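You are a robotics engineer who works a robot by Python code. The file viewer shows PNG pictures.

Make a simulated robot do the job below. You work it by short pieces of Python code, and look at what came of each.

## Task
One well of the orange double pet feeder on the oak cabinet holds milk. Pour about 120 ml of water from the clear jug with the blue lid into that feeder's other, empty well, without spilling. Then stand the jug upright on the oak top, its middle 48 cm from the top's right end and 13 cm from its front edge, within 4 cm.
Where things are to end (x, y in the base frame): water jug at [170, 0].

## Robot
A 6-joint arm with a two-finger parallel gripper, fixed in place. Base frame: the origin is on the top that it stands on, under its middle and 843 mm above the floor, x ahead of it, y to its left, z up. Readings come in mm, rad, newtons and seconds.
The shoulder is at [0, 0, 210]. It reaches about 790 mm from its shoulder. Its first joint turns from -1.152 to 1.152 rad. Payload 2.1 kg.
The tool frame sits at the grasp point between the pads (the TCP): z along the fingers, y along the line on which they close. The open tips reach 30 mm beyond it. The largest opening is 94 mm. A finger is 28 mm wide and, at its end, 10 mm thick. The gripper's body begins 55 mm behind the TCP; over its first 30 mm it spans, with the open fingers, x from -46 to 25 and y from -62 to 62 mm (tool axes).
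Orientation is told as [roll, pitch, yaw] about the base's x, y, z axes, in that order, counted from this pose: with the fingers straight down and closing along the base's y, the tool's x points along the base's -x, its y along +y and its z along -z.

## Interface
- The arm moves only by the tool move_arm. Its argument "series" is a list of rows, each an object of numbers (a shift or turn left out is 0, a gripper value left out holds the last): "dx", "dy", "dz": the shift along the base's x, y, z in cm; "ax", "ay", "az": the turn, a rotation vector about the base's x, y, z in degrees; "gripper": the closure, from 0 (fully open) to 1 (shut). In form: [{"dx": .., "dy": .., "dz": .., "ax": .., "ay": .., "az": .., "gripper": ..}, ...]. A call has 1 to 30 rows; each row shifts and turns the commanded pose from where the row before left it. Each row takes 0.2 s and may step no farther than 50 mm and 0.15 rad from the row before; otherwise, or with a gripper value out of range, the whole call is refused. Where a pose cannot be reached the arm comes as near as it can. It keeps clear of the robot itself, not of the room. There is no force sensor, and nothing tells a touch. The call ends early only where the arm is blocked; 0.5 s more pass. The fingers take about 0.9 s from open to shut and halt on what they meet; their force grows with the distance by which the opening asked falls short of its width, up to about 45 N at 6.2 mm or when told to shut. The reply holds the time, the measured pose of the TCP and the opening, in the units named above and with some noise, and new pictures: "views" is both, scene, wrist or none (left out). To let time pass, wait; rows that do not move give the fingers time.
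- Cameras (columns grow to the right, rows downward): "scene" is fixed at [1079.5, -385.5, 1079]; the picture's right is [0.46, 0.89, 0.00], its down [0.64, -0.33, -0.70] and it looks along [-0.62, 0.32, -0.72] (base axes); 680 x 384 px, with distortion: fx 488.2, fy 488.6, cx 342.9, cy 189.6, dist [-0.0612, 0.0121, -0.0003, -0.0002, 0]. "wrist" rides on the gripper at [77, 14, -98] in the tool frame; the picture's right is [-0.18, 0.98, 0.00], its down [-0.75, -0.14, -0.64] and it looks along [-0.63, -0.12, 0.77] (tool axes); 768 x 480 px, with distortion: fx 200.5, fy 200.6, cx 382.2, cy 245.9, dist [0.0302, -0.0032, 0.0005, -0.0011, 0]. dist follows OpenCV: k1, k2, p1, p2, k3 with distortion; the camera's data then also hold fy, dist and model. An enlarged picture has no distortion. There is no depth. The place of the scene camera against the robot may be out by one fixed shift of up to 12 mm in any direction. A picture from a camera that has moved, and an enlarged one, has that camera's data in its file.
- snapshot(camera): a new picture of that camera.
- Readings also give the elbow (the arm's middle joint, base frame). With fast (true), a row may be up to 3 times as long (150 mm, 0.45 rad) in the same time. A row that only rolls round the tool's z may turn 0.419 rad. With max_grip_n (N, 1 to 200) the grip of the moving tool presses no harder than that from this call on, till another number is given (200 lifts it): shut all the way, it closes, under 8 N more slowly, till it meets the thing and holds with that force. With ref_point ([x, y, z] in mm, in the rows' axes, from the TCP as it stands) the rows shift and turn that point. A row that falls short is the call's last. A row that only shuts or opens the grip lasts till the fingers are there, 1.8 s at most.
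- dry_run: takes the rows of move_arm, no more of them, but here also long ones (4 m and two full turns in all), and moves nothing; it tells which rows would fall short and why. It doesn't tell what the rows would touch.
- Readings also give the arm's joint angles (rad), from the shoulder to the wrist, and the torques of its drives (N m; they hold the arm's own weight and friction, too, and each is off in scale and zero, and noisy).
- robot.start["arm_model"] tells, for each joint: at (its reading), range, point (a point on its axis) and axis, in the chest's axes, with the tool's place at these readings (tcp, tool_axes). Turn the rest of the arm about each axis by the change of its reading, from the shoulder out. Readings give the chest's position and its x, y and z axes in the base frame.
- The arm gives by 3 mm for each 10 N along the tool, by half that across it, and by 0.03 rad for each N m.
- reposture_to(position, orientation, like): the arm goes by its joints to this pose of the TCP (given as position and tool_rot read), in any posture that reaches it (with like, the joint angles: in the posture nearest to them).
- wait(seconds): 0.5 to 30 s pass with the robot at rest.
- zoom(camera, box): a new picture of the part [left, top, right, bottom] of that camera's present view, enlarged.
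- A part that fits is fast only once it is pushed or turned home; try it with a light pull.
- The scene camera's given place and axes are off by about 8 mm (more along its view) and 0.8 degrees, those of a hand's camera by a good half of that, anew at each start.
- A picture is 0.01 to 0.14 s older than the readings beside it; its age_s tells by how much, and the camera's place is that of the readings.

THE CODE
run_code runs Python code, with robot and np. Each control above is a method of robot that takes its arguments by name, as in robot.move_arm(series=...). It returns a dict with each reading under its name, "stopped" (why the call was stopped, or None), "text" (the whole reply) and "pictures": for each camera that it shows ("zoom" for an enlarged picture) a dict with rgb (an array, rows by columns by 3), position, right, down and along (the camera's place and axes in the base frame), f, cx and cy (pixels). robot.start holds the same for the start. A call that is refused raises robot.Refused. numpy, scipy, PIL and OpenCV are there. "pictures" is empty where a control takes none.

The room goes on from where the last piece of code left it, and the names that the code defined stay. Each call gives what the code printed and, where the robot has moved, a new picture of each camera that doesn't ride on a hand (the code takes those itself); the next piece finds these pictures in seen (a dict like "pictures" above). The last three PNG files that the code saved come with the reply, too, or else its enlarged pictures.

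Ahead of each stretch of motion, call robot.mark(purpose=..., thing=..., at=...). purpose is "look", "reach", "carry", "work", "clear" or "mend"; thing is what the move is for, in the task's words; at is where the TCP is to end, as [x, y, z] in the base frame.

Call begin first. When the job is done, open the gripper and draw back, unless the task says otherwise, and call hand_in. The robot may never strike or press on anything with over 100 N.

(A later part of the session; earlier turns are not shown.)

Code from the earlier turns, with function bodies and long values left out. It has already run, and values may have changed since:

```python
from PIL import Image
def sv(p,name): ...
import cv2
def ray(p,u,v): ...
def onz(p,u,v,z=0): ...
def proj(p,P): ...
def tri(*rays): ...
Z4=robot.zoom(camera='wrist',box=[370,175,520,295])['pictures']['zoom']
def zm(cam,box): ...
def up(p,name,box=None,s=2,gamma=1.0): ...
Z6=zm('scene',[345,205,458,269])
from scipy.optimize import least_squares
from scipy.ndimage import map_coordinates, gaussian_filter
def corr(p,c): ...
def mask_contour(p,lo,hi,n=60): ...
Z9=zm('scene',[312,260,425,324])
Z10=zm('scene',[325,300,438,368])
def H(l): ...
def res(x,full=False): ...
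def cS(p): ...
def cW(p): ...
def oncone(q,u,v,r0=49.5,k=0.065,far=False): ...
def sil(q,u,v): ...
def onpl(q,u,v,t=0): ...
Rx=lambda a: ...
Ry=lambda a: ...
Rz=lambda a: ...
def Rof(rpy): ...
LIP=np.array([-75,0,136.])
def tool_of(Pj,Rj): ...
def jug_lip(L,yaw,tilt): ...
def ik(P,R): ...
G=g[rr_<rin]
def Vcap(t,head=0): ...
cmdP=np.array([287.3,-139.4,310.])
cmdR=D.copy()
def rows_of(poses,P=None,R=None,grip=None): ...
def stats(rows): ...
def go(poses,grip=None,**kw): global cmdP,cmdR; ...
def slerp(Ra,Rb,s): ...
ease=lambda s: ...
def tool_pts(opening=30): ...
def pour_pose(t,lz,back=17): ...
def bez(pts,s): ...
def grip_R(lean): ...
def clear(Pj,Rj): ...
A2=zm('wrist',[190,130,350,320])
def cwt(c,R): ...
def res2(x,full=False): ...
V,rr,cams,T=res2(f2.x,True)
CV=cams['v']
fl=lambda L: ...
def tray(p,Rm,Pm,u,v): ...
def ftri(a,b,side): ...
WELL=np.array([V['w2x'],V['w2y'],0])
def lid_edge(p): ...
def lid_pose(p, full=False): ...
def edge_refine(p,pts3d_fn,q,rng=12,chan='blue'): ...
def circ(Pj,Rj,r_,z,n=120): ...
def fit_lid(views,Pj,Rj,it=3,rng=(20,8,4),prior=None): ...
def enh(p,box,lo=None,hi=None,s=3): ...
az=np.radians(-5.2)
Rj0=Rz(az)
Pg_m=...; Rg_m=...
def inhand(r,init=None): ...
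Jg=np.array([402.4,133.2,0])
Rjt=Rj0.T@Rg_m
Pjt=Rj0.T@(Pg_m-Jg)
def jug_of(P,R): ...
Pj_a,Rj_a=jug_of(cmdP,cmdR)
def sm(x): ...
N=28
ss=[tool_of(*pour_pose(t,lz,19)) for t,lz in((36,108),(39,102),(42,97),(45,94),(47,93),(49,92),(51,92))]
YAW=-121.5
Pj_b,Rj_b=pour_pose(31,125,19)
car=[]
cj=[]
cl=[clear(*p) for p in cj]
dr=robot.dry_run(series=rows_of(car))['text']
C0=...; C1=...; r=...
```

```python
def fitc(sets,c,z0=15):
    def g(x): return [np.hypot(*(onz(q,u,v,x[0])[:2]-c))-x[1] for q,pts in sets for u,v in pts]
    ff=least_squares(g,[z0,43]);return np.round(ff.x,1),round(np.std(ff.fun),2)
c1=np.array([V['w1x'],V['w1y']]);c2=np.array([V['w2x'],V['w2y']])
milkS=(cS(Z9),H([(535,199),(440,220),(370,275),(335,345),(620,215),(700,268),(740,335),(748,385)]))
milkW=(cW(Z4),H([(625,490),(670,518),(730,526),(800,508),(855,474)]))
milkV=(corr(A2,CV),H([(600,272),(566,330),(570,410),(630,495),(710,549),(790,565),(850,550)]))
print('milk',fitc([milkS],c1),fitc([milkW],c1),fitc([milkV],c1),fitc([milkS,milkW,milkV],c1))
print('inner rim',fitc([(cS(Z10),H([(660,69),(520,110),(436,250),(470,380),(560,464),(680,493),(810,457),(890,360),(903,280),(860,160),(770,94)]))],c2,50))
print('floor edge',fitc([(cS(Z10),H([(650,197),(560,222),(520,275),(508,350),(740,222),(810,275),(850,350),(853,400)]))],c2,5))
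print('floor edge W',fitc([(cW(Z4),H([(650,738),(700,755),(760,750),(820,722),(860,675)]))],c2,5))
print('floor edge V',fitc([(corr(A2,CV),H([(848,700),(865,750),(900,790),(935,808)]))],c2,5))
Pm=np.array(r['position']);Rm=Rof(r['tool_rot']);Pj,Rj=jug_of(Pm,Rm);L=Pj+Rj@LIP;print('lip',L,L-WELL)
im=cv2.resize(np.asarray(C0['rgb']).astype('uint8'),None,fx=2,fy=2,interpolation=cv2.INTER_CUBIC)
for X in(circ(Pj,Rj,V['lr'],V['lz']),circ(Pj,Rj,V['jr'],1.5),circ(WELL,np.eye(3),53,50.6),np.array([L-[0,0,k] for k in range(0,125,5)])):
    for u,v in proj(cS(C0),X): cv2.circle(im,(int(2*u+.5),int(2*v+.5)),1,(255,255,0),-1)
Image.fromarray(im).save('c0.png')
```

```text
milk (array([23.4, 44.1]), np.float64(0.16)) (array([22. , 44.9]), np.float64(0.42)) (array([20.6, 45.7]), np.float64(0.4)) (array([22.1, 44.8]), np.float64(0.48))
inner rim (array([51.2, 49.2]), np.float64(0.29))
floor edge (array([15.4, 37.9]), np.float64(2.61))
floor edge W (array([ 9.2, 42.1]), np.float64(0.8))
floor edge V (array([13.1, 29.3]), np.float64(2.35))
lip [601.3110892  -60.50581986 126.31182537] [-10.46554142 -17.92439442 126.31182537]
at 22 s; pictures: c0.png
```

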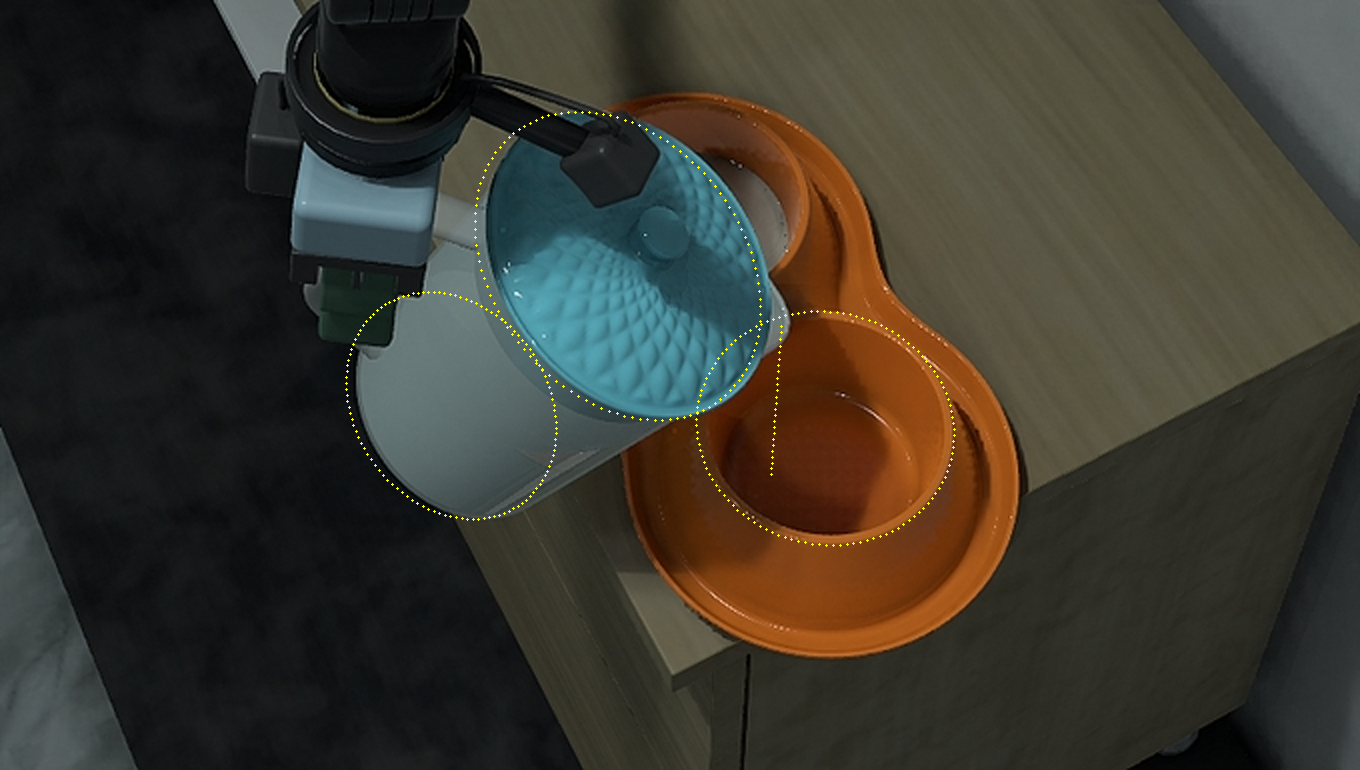

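```python
def lz_of(t): return float(np.interp(t,[31,34,37,39,41,43,45,49],[125,115,106.5,102,98,95,93,91]))
def ppose(t): return tool_of(*pour_pose(t,lz_of(t),19))
ts=[31.8,33.5,35.5,37.2,38.5,39.5,40.3,41.0]
print([clear(*jug_of(*ppose(t))) for t in ts])
robot.mark(purpose='work',thing='water into the empty well of the orange feeder',at=[float(v) for v in np.round(ppose(45)[0])])
r=go([ppose(t) for t in ts],grip=[1.0]*len(ts),views='none')
BOX=[325,295,438,359]
C2=zm('scene',BOX);up(C2,'c2.png',s=2,gamma=0.8)
```

```text
[(16, 20), (15, 18), (16, 16), (16, 15), (17, 17), (18, 18), (19, 19), (19, 20)]
clock: 23.7
position: [518.3, -193.1, 158.6]
tool_rot: [-0.003, -0.298, -2.122]
width: 21.1
joint angles: [0.257, 1.059, 0.0, 1.517, -0.286, 1.656, 1.852]
joint torques: [-0.29, -11.54, -0.03, -9.62, -0.57, 0.24, 0.03]
elbow: [212.3, -54.7, 332.6]
joints allow a turn about the tool's z of: [1.047, -4.712]
chest position: [0.3, 0.6, 210.0]
chest axes: [[1.0, 0.0, -0.0001], [0.0, 1.0, 0.0], [0.0001, 0.0, 1.0]]
err [-1.2 -0.4  0.5] [ 0.14  0.16 -0.08]
at 24 s; pictures: scene, c2.png
```

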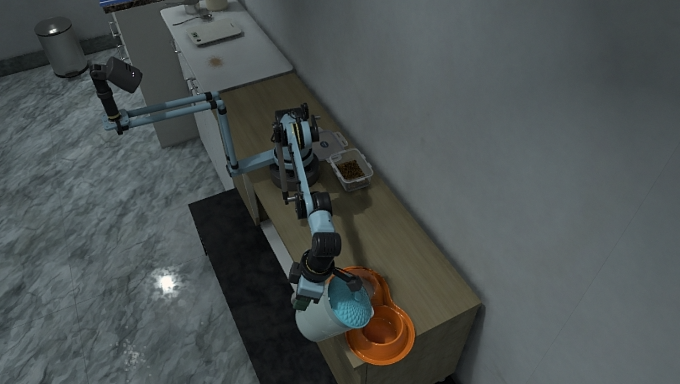

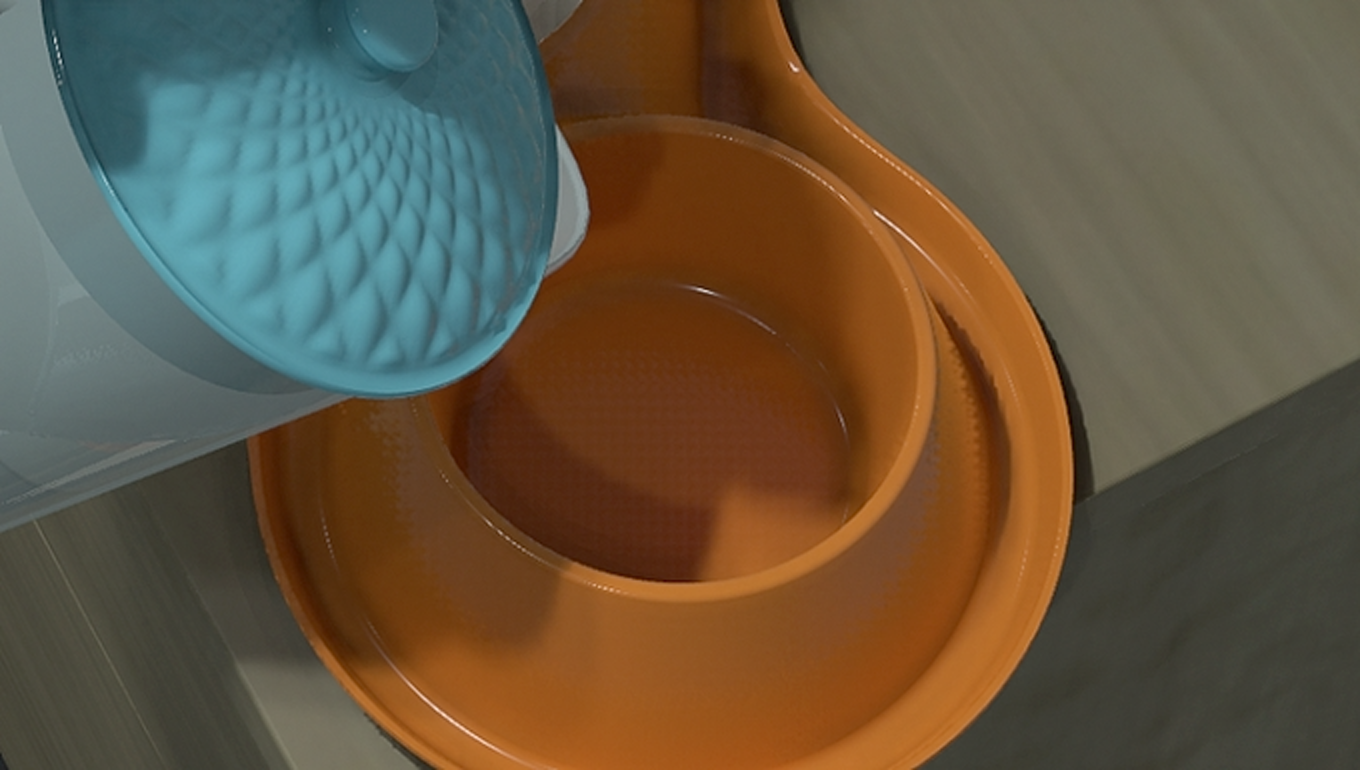

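```python
C3=zm('scene',[285,270,398,345])
Pm=np.array(r['position']);Rm=Rof(r['tool_rot']);Pj,Rj=jug_of(Pm,Rm);L=Pj+Rj@LIP;print('lip',L-WELL)
im=enh(C3,[0,0,680,384],40,140,s=2);Image.fromarray(im).save('c3.png')
for Y in(-121.5,-126,-130,-135,-140):
    YAW=Y
    ss=[tool_of(*pour_pose(t,lz,19)) for t,lz in((43,98),(45,96),(47,94),(49,92),(51,90),(53,88),(55,86),(57,85),(59,84))]
    print(Y,[clear(*jug_of(*p)) for p in ss]);print(robot.dry_run(series=rows_of(ss))['text'][:110])
YAW=-121.5
```

```text
lip [-11.08656827 -16.58060785  98.61287818]
-121.5 [(23, 26), (25, 31), (28, 33), (28, 37), (28, 39), (28, 43), (28, 45), (29, 49), (30, 52)]
would fall short: row 6, 7, 8, 9 (row 6: the arm is stretched; short by 4.0 mm and 0.035 rad; no clear posture
-126 [(15, 18), (18, 23), (21, 27), (23, 31), (25, 34), (26, 38), (27, 40), (28, 45), (30, 48)]
would fall short: row 7, 8, 9 (row 7: the arm is stretched; short by 4.0 mm and 0.035 rad; no clear posture re
-130 [(9, 16), (12, 19), (15, 21), (17, 25), (19, 29), (20, 32), (21, 36), (23, 39), (24, 45)]
would fall short: row 8, 9 (row 8: the arm is stretched; short by 7.0 mm and 0.035 rad; no clear posture reach
-135 [(5, 16), (7, 18), (8, 20), (10, 22), (11, 25), (12, 27), (13, 30), (15, 34), (17, 37)]
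would fall short: row 8, 9 (row 8: the arm is stretched; short by 3.0 mm and 0.017 rad; no clear posture reach
-140 [(1, 16), (1, 18), (1, 20), (2, 22), (3, 24), (5, 27), (6, 29), (8, 32), (11, 36)]
would fall short: row 9 (row 9: the arm is stretched; short by 6.0 mm and 0.035 rad; no clear posture reaches
at 28 s; pictures: scene, c3.png
```

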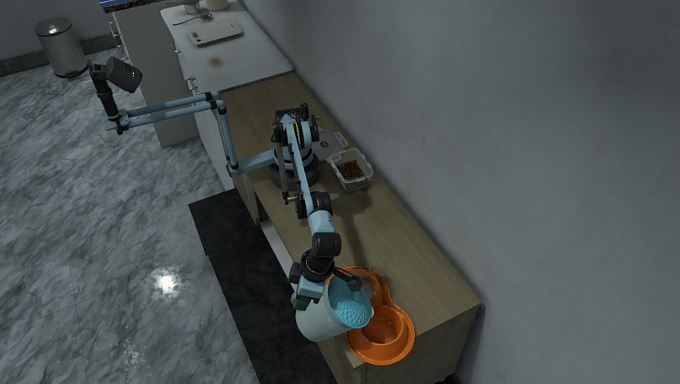

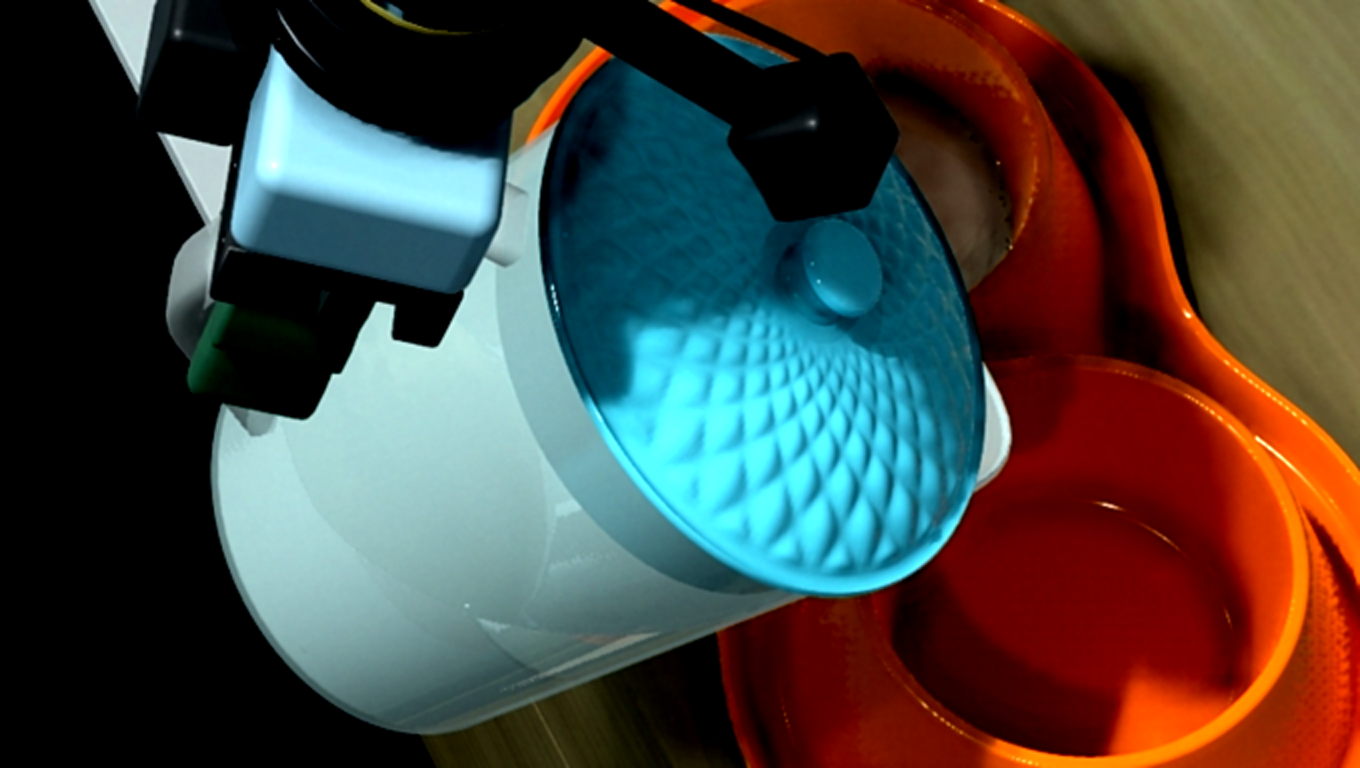

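```python
def lid_shift(p,Pj,Rj):
    q=cS(p)
    for rng in(14,6,4):
        E=edge_refine(p,circ(Pj,Rj,V['lr'],V['lz']),q,rng)
        rays=[ray(q,u,v) for u,v in E];O=np.array([a for a,b in rays]);Dd=np.array([b for a,b in rays]);d0=Dd.mean(0);d0/=np.linalg.norm(d0)
        def g(x):
            o=(O-Pj-x)@Rj;d=Dd@Rj;X=o+d*((V['lz']-o[:,2])/d[:,2])[:,None];return np.r_[np.hypot(X[:,0],X[:,1])-V['lr'],x[2]*3]
        ff=least_squares(g,np.zeros(3),loss='soft_l1',f_scale=0.2);Pj=Pj+ff.x
    return Pj
def onjug(p,Pj,Rj,u,v,r0=47.6,k=0.072):
    o,d=ray(cS(p),u,v);ts=np.arange(700,1500,0.1);X=o+ts[:,None]*d;Y=(X-Pj)@Rj
    i=np.where((np.hypot(Y[:,0],Y[:,1])<r0+k*Y[:,2])&(Y[:,2]>0)&(Y[:,2]<140))[0]
    return (np.round(X[i[0],2],1),np.round(Y[i[0]])) if len(i) else None
Pj2=lid_shift(C3,Pj,Rj);print(Pj2-Pj,Pj2+Rj@LIP-WELL)
for pt in H([(277,432),(300,500),(335,555),(430,630),(520,668)]): print(onjug(C3,Pj2,Rj,*pt))
for pt in [(680,467),(560,450),(480,405),(780,457)]: print('start',onjug(Z6,np.array([399,136.4,0]),np.eye(3),*H([pt])[0]))
def level(t,Vol):
    n=np.array([np.sin(np.radians(t)),0,np.cos(np.radians(t))]);h=np.sort((G-LIP)@n);return h[int(Vol*1000)]
print(level(41,613))
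im=enh(C3,[90,150,400,384],60,130,s=4);Image.fromarray(im).save('c3.png')
```

```text
[2.77706319 1.90910915 1.72349706] [ -8.30950509 -14.6714987  100.33637523]
(np.float64(99.7), array([49.,  8., 28.]))
(np.float64(99.9), array([44., 24., 33.]))
(np.float64(97.6), array([35., 36., 37.]))
(np.float64(91.1), array([14., 49., 46.]))
(np.float64(79.7), array([-8., 51., 51.]))
start (np.float64(75.7), array([ 49., -21.,  76.]))
start (np.float64(76.1), array([ 33., -42.,  76.]))
start (np.float64(77.1), array([ 15., -51.,  77.]))
start (np.float64(69.0), array([52.,  3., 69.]))
4.599992742403676
at 28 s; pictures: c3.png
```

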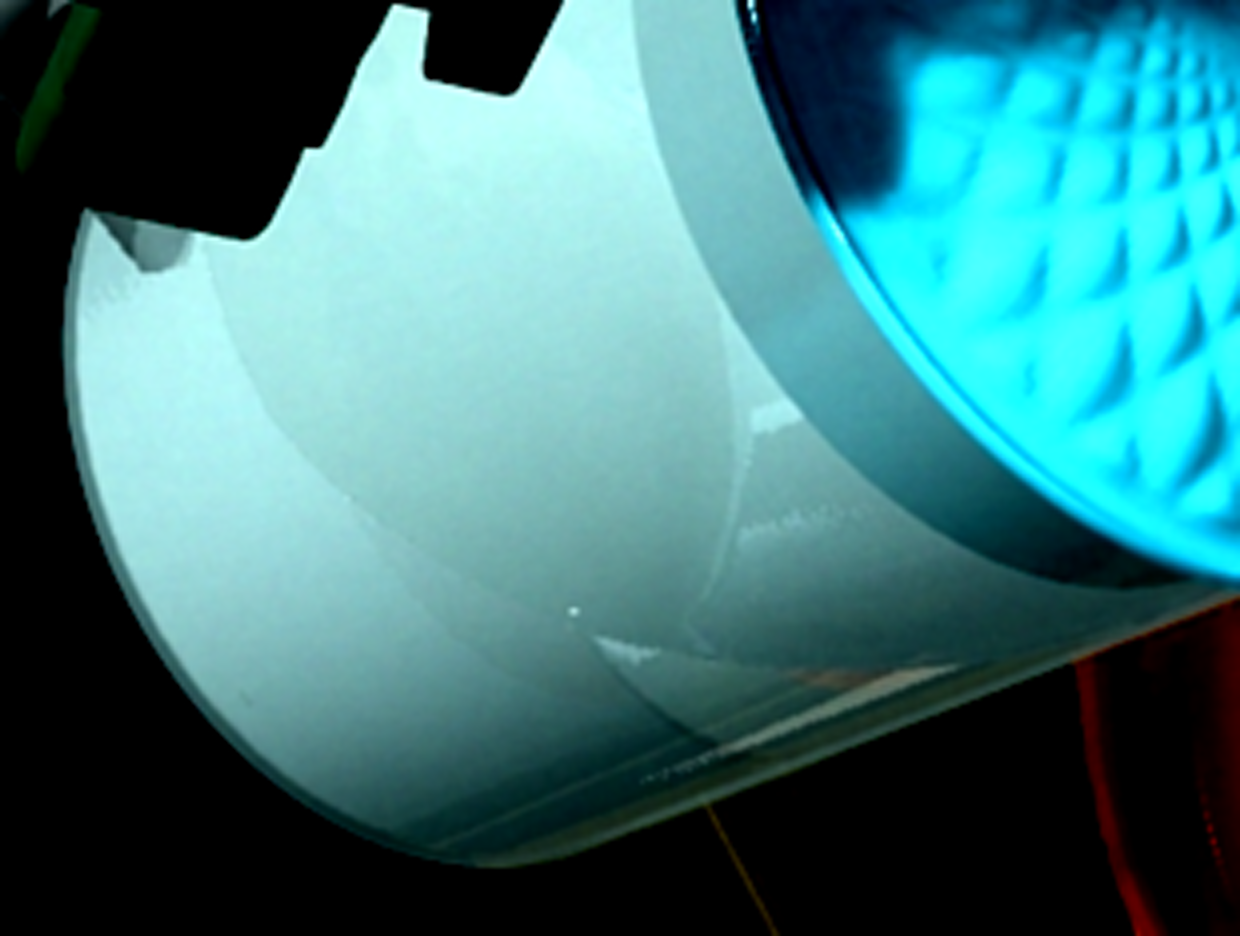

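```python
print([onjug(C3,Pj2,Rj,90+x/4,150+y/4)[0] for x,y in[(210,260),(260,400),(350,500),(480,580),(600,640),(720,660),(860,670)]])
def lz_of(t): return float(np.interp(t,[41,43,45,47,49,51],[98,94.5,91.5,89,87,85]))
def ppose(t): return tool_of(*pour_pose(t,lz_of(t),19+(t-41)*0.4))
ts=[41.8,42.8,43.7,44.4,45.0]
print([clear(*jug_of(*ppose(t))) for t in ts+[47,49,51]])
r=go([ppose(t) for t in ts],grip=[1.0]*len(ts),views='none')
C2=zm('scene',BOX);up(C2,'c2.png',s=2,gamma=0.8)
```

```text
[np.float64(102.4), np.float64(102.3), np.float64(102.3), np.float64(102.9), np.float64(100.3), np.float64(101.2), np.float64(100.6)]
[(20, 22), (21, 23), (22, 25), (23, 26), (23, 27), (25, 30), (26, 34), (26, 38)]
clock: 32.6
position: [521.4, -190.1, 163.8]
tool_rot: [0.001, -0.366, -2.124]
width: 21.1
joint angles: [0.23, 1.105, 0.0, 1.475, -0.349, 1.682, 1.873]
joint torques: [0.04, -11.59, -0.09, -9.43, -0.59, 0.18, 0.03]
elbow: [216.3, -48.9, 322.0]
joints allow a turn about the tool's z of: [1.047, -4.887]
chest position: [0.3, 0.6, 210.0]
chest axes: [[1.0, 0.0, -0.0001], [0.0, 1.0, 0.0], [0.0001, 0.0, 1.0]]
err [0.4 0.1 1.4] [ 0.12 -0.07 -0.13]
at 33 s; pictures: scene, c2.png
```

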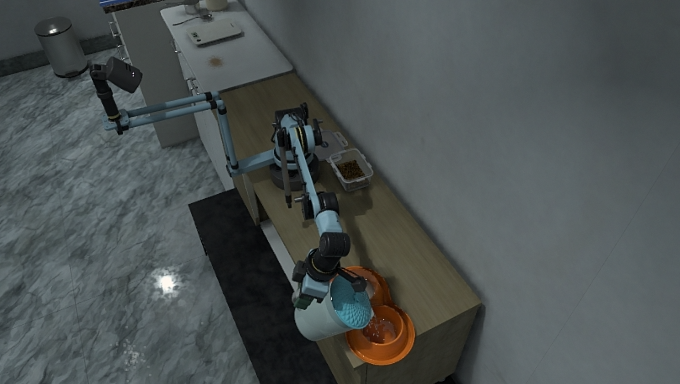

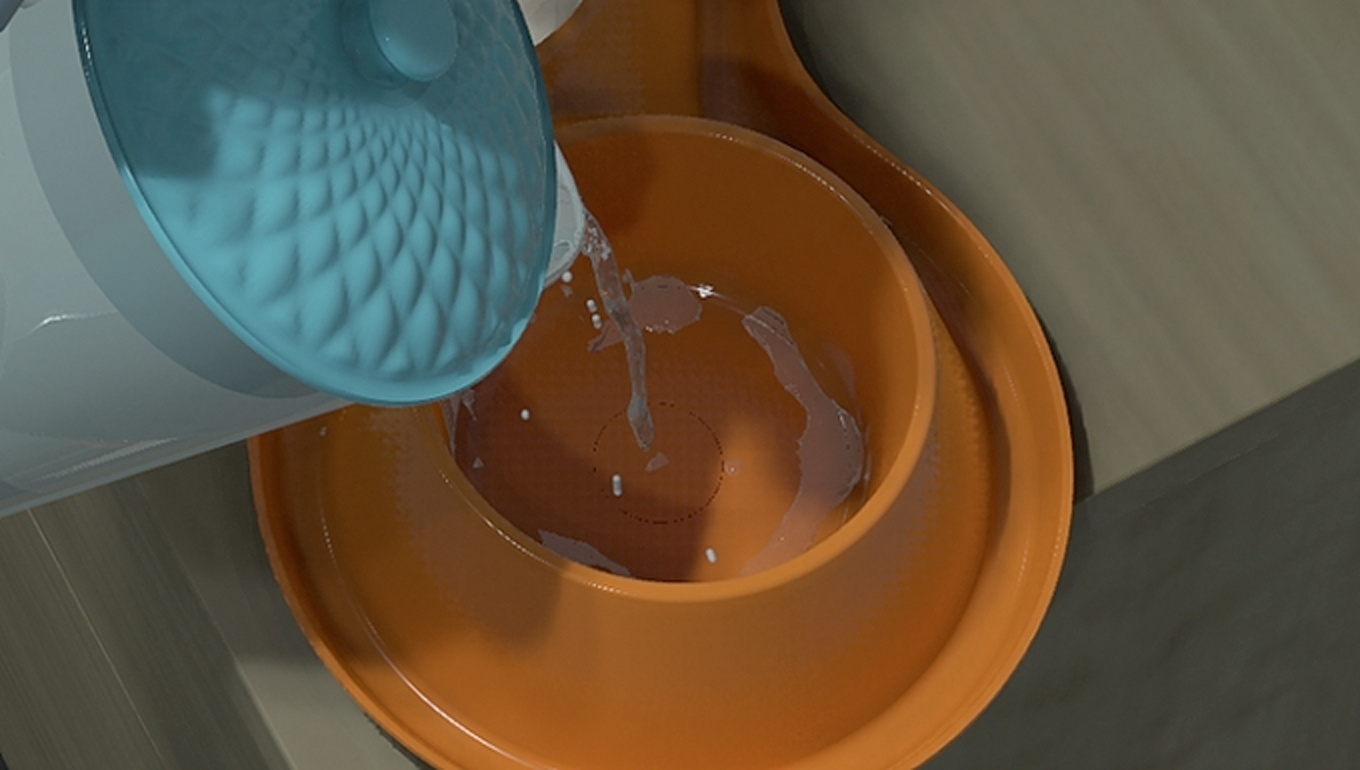

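```python
C4=zm('scene',BOX)
r=go([ppose(t) for t in(45.4,45.8,46.2)],grip=[1.0]*3,views='none')
C5=zm('scene',BOX);up(C4,'c4.png',s=2,gamma=0.8);up(C5,'c5.png',s=2,gamma=0.8)
```

```text
clock: 36.9
position: [521.0, -189.7, 164.7]
tool_rot: [0.003, -0.39, -2.121]
width: 21.1
joint angles: [0.22, 1.126, 0.0, 1.456, -0.372, 1.693, 1.88]
joint torques: [-0.11, -11.67, -0.08, -9.32, -0.93, 0.34, 0.05]
elbow: [218.1, -47.2, 320.0]
joints allow a turn about the tool's z of: [1.047, -4.887]
chest position: [0.3, 0.6, 210.0]
chest axes: [[1.0, 0.0, -0.0001], [0.0, 1.0, 0.0], [0.0001, 0.0, 1.0]]
err [-0.6 -0.4  0.6] [-0.09 -0.07  0.09]
at 37 s; pictures: scene, c4.png, c5.png
```

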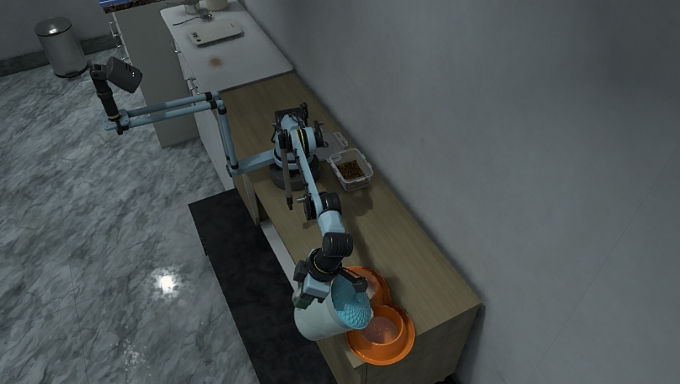

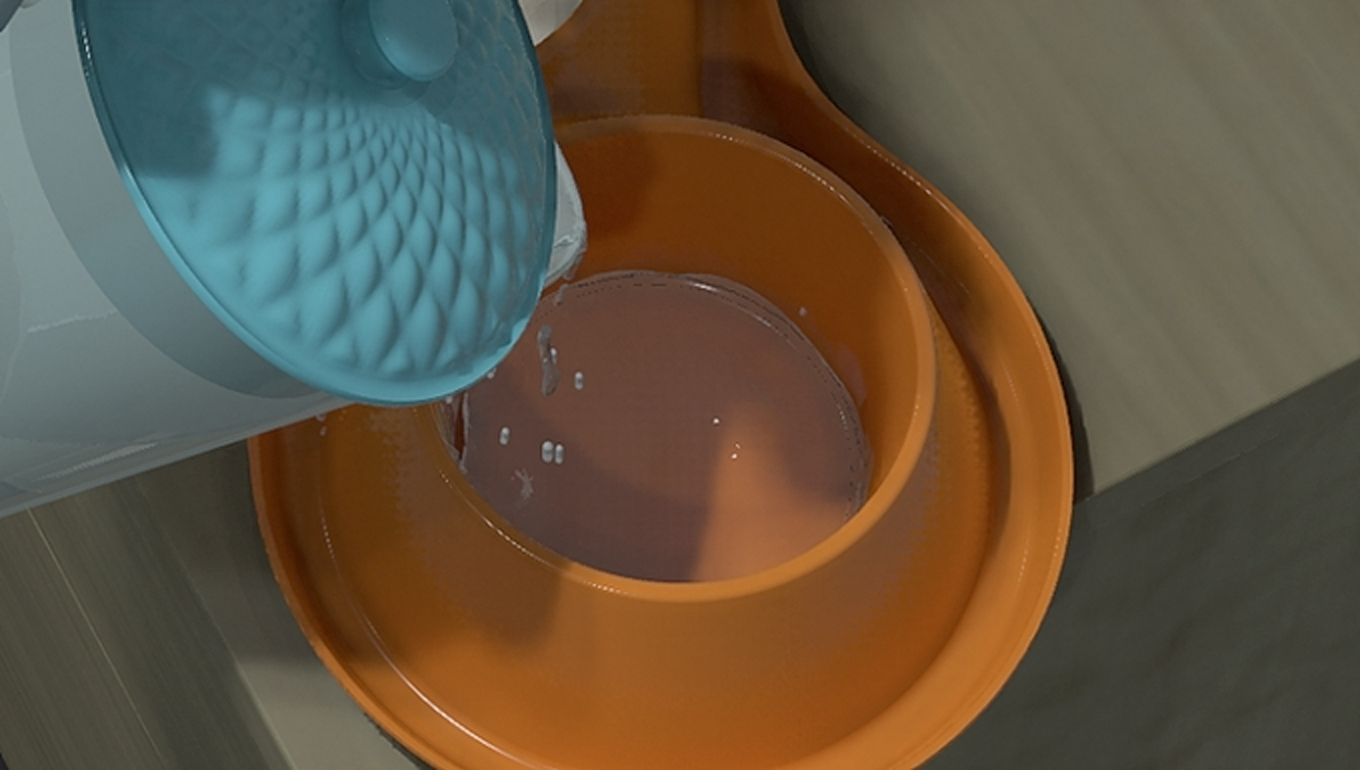

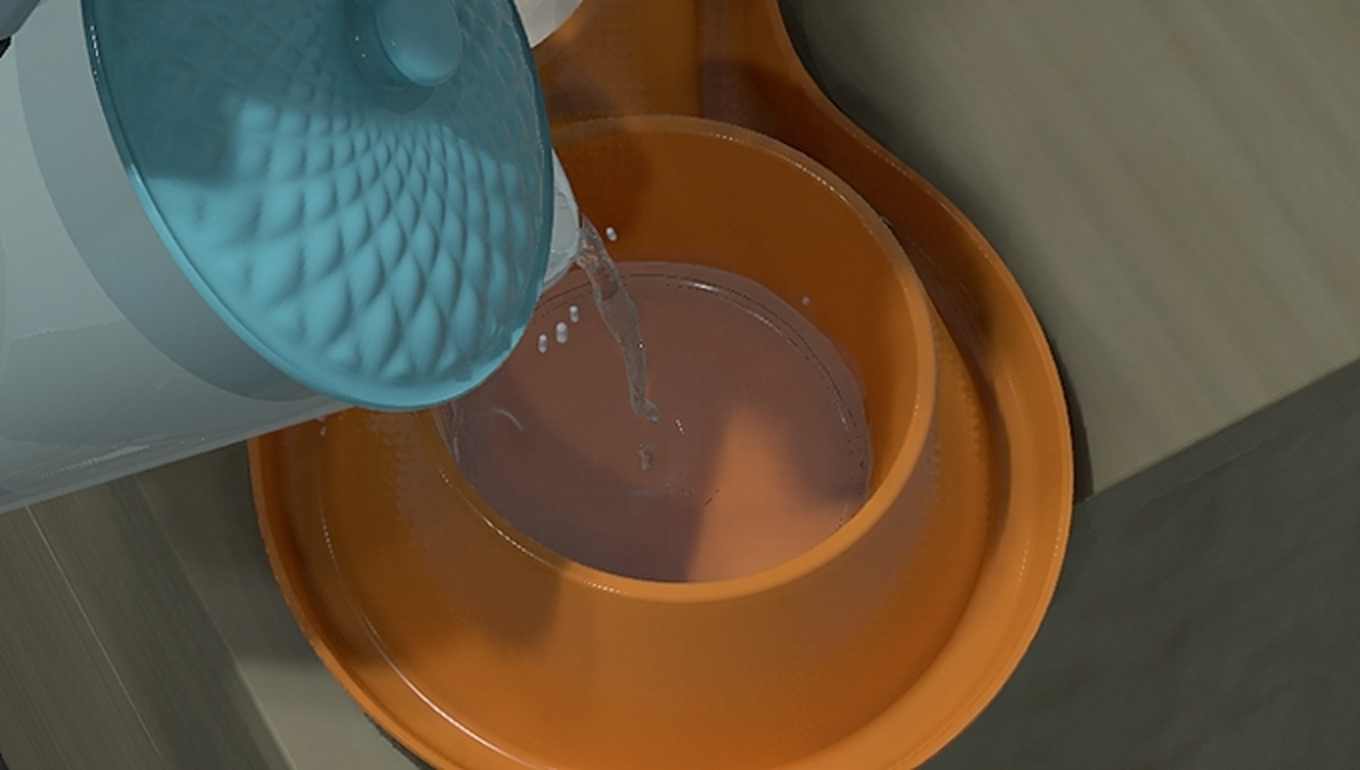

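```python
def rw(z): return 44.4+0.175*(z-22.7)
def wlevel(p,angs=np.arange(95,160,6)):
    im=np.asarray(p['rgb']).astype(float);b=gaussian_filter(im[...,2]/(im[...,0]+5),0.8);q=cS(p);zs=np.arange(3,42,0.1);out=[]
    for a in np.radians(angs):
        uv=proj(q,np.c_[WELL[0]+rw(zs)*np.cos(a),WELL[1]+rw(zs)*np.sin(a),zs]);v=map_coordinates(b,[uv[:,1],uv[:,0]],order=1)
        g=v[:-16]-v[16:];out.append(zs[g.argmax()+8])
    return round(float(np.median(out)),1),np.round(out,1)
def pp2(t,yaw,back,lz):
    Rj=Rz(np.radians(yaw))@Ry(-np.radians(t));L=WELL+Rz(np.radians(yaw))@np.array([back,0,0])+[0,0,lz];return tool_of(L-Rj@LIP,Rj)
C6=zm('scene',BOX)
st=[(46.6,-122.5,19.5,89.5),(47.2,-124,17.5,89.5),(47.8,-125.5,16,89),(48.2,-126.5,15.3,88.7),(48.5,-127,15,88.5)]
mv=[pp2(*s) for s in st];ext=[pp2(50,-128,15,87),pp2(51,-129,15,86),pp2(52,-130,15,85)]
dr=robot.dry_run(series=rows_of(mv))['text'];print(dr)
if 'every row' in dr:
    r=go(mv,grip=[1.0]*len(mv),views='none')
    C7=zm('scene',BOX);up(C7,'c7.png',s=2,gamma=0.8);print(wlevel(C7))
print(robot.dry_run(series=rows_of(ext))['text'][:120])
print([clear(*jug_of(*p)) for p in mv+ext])
for c in(C4,C5,C6): print(wlevel(c))
up(C6,'c6.png',s=2,gamma=0.8)
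```

```text
every row is in reach
clock: 41.8
position: [513.7, -174.3, 168.9]
tool_rot: [-0.003, -0.428, -2.212]
width: 21.1
joint angles: [0.19, 1.121, 0.0, 1.456, -0.387, 1.756, 1.988]
joint torques: [0.19, -12.12, -0.09, -8.78, -0.91, 0.4, -0.01]
elbow: [219.0, -43.0, 318.4]
joints allow a turn about the tool's z of: [0.873, -4.887]
chest position: [0.3, 0.6, 210.0]
chest axes: [[1.0, 0.0, -0.0001], [0.0, 1.0, 0.0], [0.0001, 0.0, 1.0]]
err [ 0.3 -1.7  0.3] [0.19 0.12 0.24]
(18.0, array([18.8, 18. , 17.9, 18. , 18.1, 18.1, 18.1, 18. , 17.6, 17.3, 20.3]))
every row is in reach
[(23, 27), (21, 26), (18, 23), (17, 22), (17, 20), (17, 22), (16, 23), (15, 24)]
(8.8, array([ 7.1,  7.7,  8.3,  8.9,  9.7, 10.2, 10.1,  9.5,  8.2,  8. ,  8.8]))
(12.4, array([13.5, 12.7, 12.3, 12.5, 12.7, 12.8, 12.4, 12. , 11.4, 11.4, 11.3]))
(15.0, array([14.6, 14.8, 15. , 15.5, 15.6, 15.6, 15.5, 15.2, 14.9, 14.8, 14.8]))
at 43 s; pictures: scene, c7.png, c6.png
```

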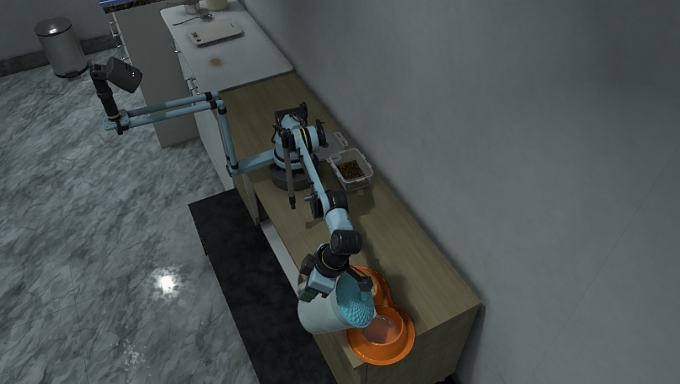

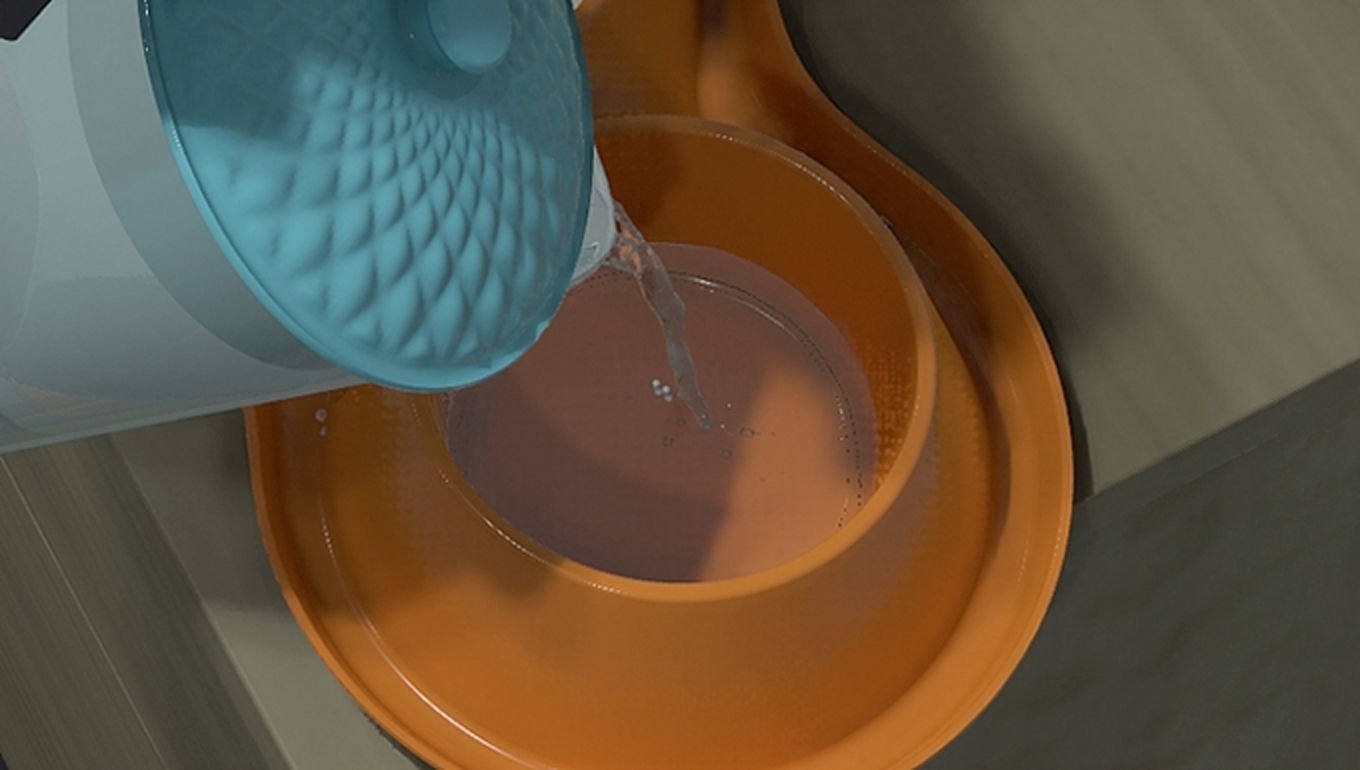

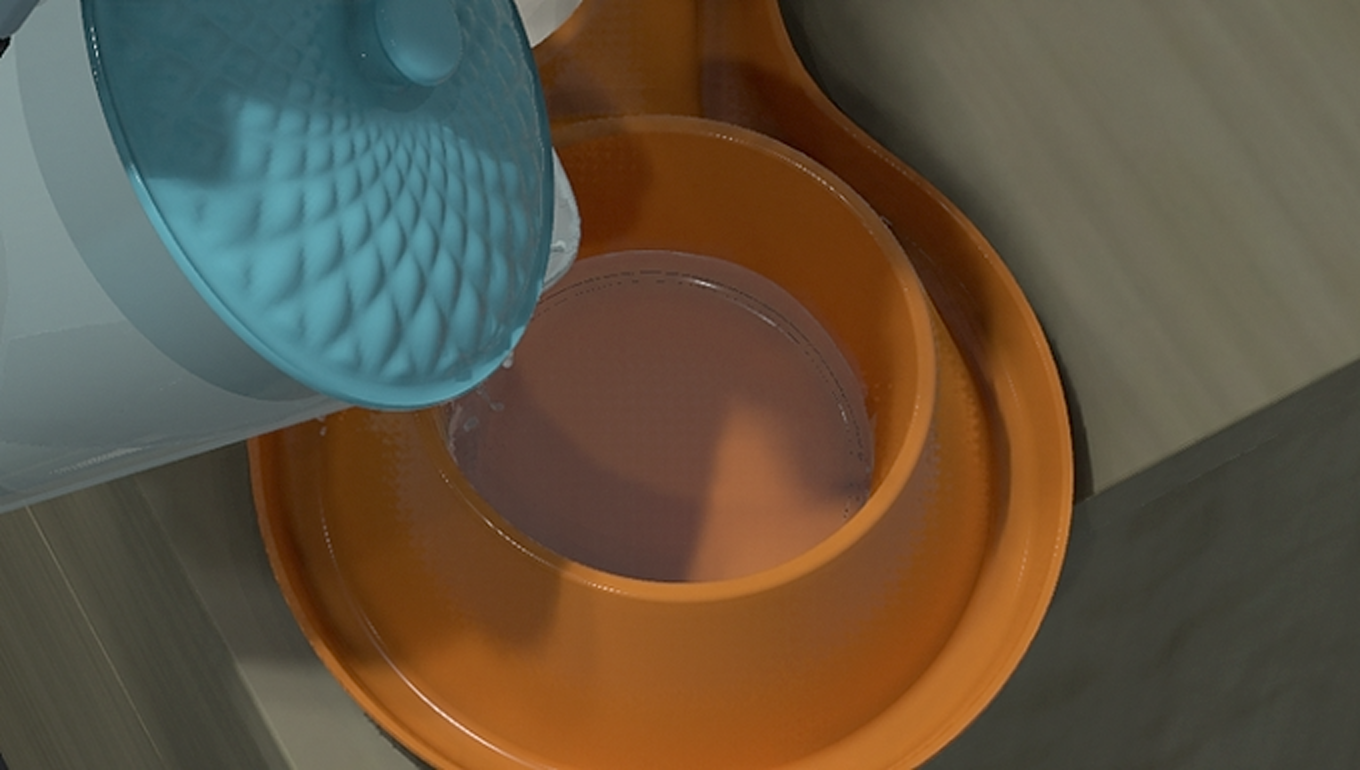

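```python
hs=(cS(C1),H([(680,285),(720,295),(780,333),(820,375),(843,415),(848,450),(845,520)]));hw=(cW(Z4),H([(760,742),(800,722),(835,690),(848,665)]))
fa=fitc([hs],c2,5);fb=fitc([hs,hw],c2,5);print('highlight ring',fa,fb)
zf=float(np.clip((fa[0][0]+fb[0][0])/2-1.0,3,6.5))
def vol(z):
    zz=np.linspace(zf,z,100);return np.trapezoid(np.pi*rw(zz)**2,zz)/1000-2
zt_=[z for z in np.arange(15,35,0.1) if vol(z)>=120][0]
C8=zm('scene',BOX);lv=wlevel(C8)[0];print('floor',zf,'target',zt_,'level',lv,'vol',vol(lv))
t=48.5;yaw=-127;lz=88.5
if vol(lv)<114:
    dt=min((120-vol(lv))/21.5+0.35,3);t+=dt;yaw-=dt*0.7;lz-=dt
    r=go([pp2(48.5+dt*s,-127-0.7*dt*s,15,88.5-dt*s) for s in(0.5,1)],grip=[1.0]*2,views='none')
    for k in range(14):
        C9=zm('scene',BOX);lv=wlevel(C9)[0];print('level',lv,round(vol(lv)))
        if vol(lv)>=116: break
bk=[pp2(t+(33-t)*s,yaw+(-124-yaw)*s,15,lz+(126-lz)*s**1.15) for s in(0.12,0.3,0.52,0.74,0.91,1)]
print([clear(*jug_of(*p)) for p in bk])
r=go(bk,grip=[1.0]*len(bk),views='wrist');ih=inhand(r)
C10=zm('scene',BOX);print(wlevel(C10));up(C8,'c8.png',s=2,gamma=0.8);up(C10,'c10.png',s=2,gamma=0.8)
```

```text
highlight ring (array([ 7.6, 39. ]), np.float64(0.39)) (array([ 7.8, 38.9]), np.float64(0.45))
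floor 6.5 target 27.199999999999957 level 23.7 vol 98.27780618433611
clock: 46.5
position: [512.9, -169.6, 172.1]
tool_rot: [-0.003, -0.457, -2.229]
width: 21.1
joint angles: [0.178, 1.143, 0.0, 1.435, -0.408, 1.777, 2.011]
joint torques: [0.01, -11.55, -0.05, -8.98, -1.05, 0.52, 0.05]
elbow: [222.9, -39.5, 317.7]
joints allow a turn about the tool's z of: [0.873, -4.887]
chest position: [0.3, 0.6, 210.0]
chest axes: [[1.0, 0.0, -0.0001], [0.0, 1.0, 0.0], [0.0001, 0.0, 1.0]]
err [ 0.4 -0.2  1.4] [-0.04  0.3   0.21]
level 23.1 95
level 24.5 103
level 24.4 103
level 23.9 100
level 24.5 103
level 24.7 105
level 24.7 105
level 25.2 108
level 24.5 103
level 25.6 110
level 25.9 112
level 25.6 110
level 25.9 112
level 25.4 109
[(16, 21), (15, 20), (15, 20), (15, 22), (16, 24), (17, 26)]
clock: 49.5
position: [511.9, -190.9, 163.5]
tool_rot: [-0.001, -0.163, -2.165]
width: 21.1
joint angles: [0.302, 0.958, 0.0, 1.553, -0.157, 1.62, 1.861]
joint torques: [0.58, -10.84, 0.03, -8.77, 0.08, 0.08, -0.04]
elbow: [197.1, -60.3, 354.1]
joints allow a turn about the tool's z of: [1.047, -4.712]
chest position: [0.3, 0.6, 210.0]
chest axes: [[1.0, 0.0, -0.0001], [0.0, 1.0, 0.0], [0.0001, 0.0, 1.0]]
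err [ 0.5 -0.  -0.1] [-0.14  0.21  0.01]
lid shift in hand [-0.2  0.8 -0.8] turn [-1.25 -0.32  0.02] [54] 0.07
(27.9, array([27.8, 27.9, 27.8, 27.8, 27.9, 27.9, 28.1, 28.1, 28.1, 28. , 27.9]))
at 50 s; pictures: scene, c8.png, c10.png
```

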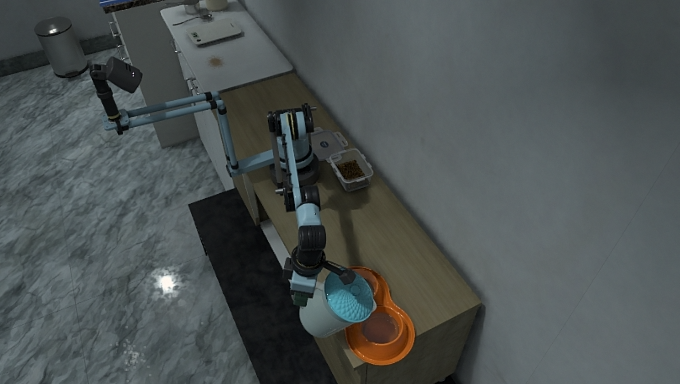

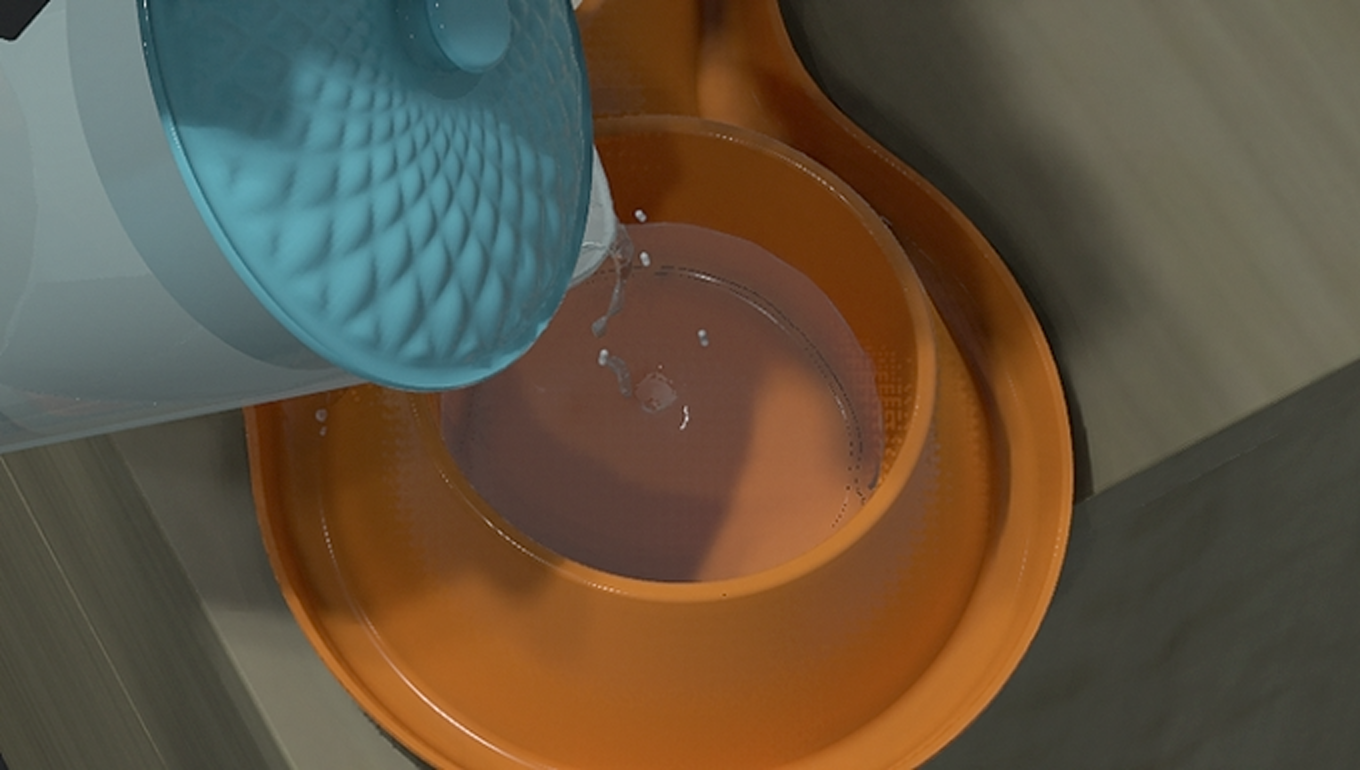

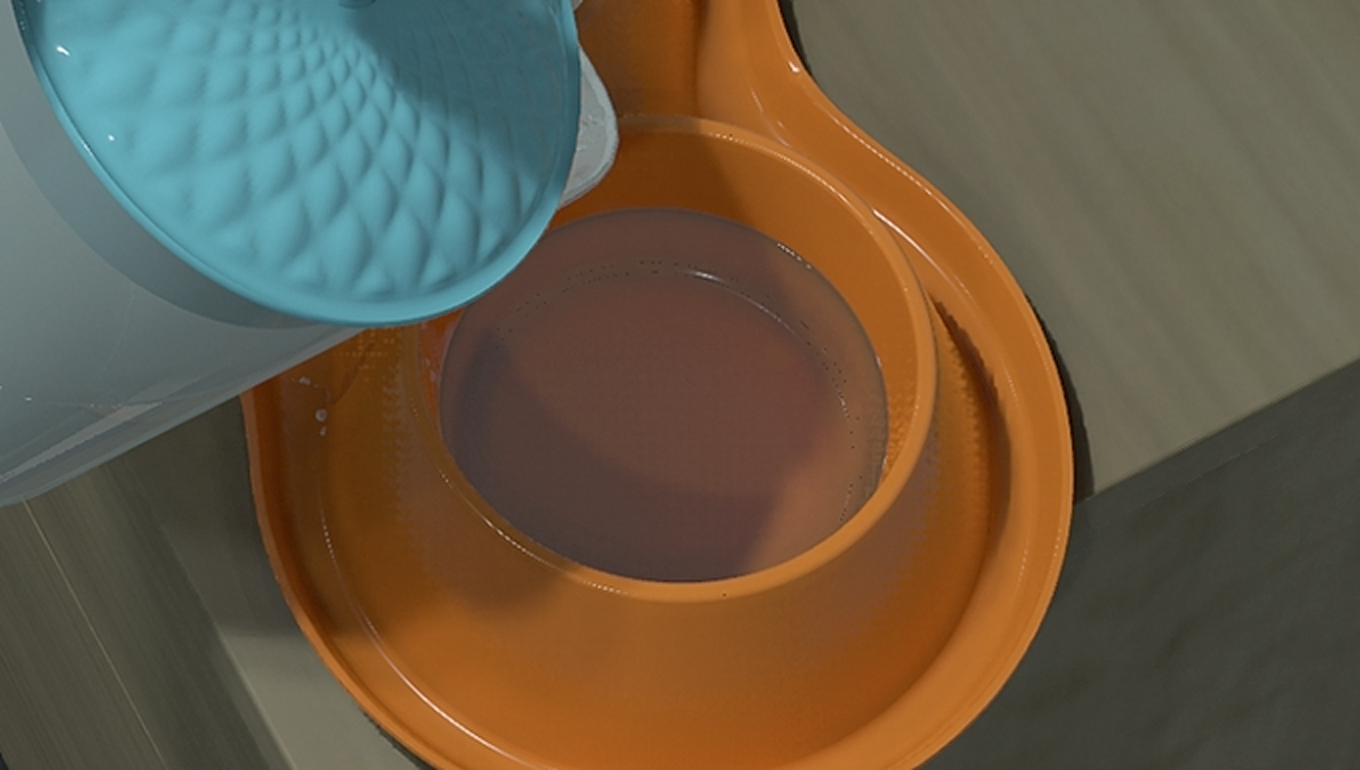

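```python
C11=zm('scene',BOX);lv=wlevel(C11);print(lv,vol(lv[0]))
C12=zm('scene',[325,310,385,365]);up(C12,'c12.png',s=2,gamma=0.6)
C13=zm('scene',[260,250,460,384]);up(C13,'c13.png',s=2,gamma=0.6)
Pj_a,Rj_a=jug_of(cmdP,cmdR);print(Pj_a)
TGT=np.array([173.,-3,-1.0]);YE=-60
N=26;ret=[];rj=[]
for i in range(1,N+1):
    u=i/N;yaw=-124+(YE+124)*sm((u-0.1)/0.75);t=33*(1-sm(u/0.36))
    xy=bez([Pj_a,[440,-165,0],[250,-40,0],TGT],sm((u-0.06)/0.8))[:2]
    z=Pj_a[2]+(72-Pj_a[2])*sm(u/0.22)+(TGT[2]-72)*sm((u-0.5)/0.5)
    pj=(np.r_[xy,z],Rz(np.radians(yaw))@Ry(-np.radians(t)));rj.append(pj);ret.append(tool_of(*pj))
    print(i,np.round(pj[0]),round(yaw),round(t),np.round(ret[-1][0]),clear(*pj))
print(stats(rows_of(ret)));print(robot.dry_run(series=rows_of(ret))['text'])
```

```text
(28.0, array([27.8, 28.1, 28.2, 27.9, 28. , 28. , 28.1, 28. , 28.1, 28. , 27.9])) 125.57463163837608
[ 526.79541329 -168.57126131   52.78873039]
1 [ 527. -169.   54.] -124 32 [ 510. -193.  165.] (19, 28)
2 [ 526. -169.   58.] -124 29 [ 507. -197.  167.] (24, 34)
3 [ 523. -168.   63.] -124 25 [ 499. -203.  169.] (28, 42)
4 [ 516. -168.   68.] -123 20 [ 488. -210.  170.] (29, 51)
5 [ 506. -166.   71.] -121 15 [ 475. -217.  168.] (27, 59)
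6 [ 492. -163.   72.] -119 10 [ 459. -223.  163.] (25, 64)
7 [ 475. -157.   72.] -116 5 [ 442. -225.  157.] (23, 67)
8 [ 454. -150.   72.] -112 2 [ 423. -224.  153.] (23, 70)
9 [ 430. -140.   72.] -108 0 [ 404. -218.  150.] (25, 72)
10 [ 403. -127.   72.] -103 0 [ 383. -208.  150.] (30, 72)
11 [ 374. -113.   72.] -99 0 [ 362. -195.  150.] (41, 72)
12 [345. -98.  72.] -94 0 [ 339. -181.  150.] (58, 72)
13 [316. -82.  72.] -89 0 [ 317. -165.  150.] (74, 72)
14 [288. -66.  71.] -84 0 [ 296. -149.  149.] (90, 71)
15 [262. -52.  67.] -79 0 [ 277. -133.  146.] (108, 67)
16 [239. -39.  62.] -75 0 [ 260. -119.  140.] (127, 62)
17 [219. -28.  56.] -71 0 [ 246. -106.  134.] (143, 56)
18 [203. -19.  48.] -67 0 [235. -95. 126.] (158, 48)
19 [191. -12.  40.] -64 0 [226. -87. 118.] (169, 40)
20 [182.  -7.  31.] -62 0 [220. -81. 109.] (177, 31)
21 [176.  -4.  23.] -61 0 [216. -77. 101.] (183, 23)
22 [173.  -3.  15.] -60 0 [214. -75.  94.] (185, 15)
23 [173.  -3.   9.] -60 0 [214. -75.  87.] (185, 9)
24 [173.  -3.   4.] -60 0 [214. -75.  82.] (184, 4)
25 [173.  -3.   0.] -60 0 [214. -75.  78.] (184, 0)
26 [173.  -3.  -1.] -60 0 [214. -75.  77.] (184, -1)
(26, np.float64(27.0), np.float64(5.68))
every row is in reach
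at 50 s; pictures: scene, c12.png, c13.png
```

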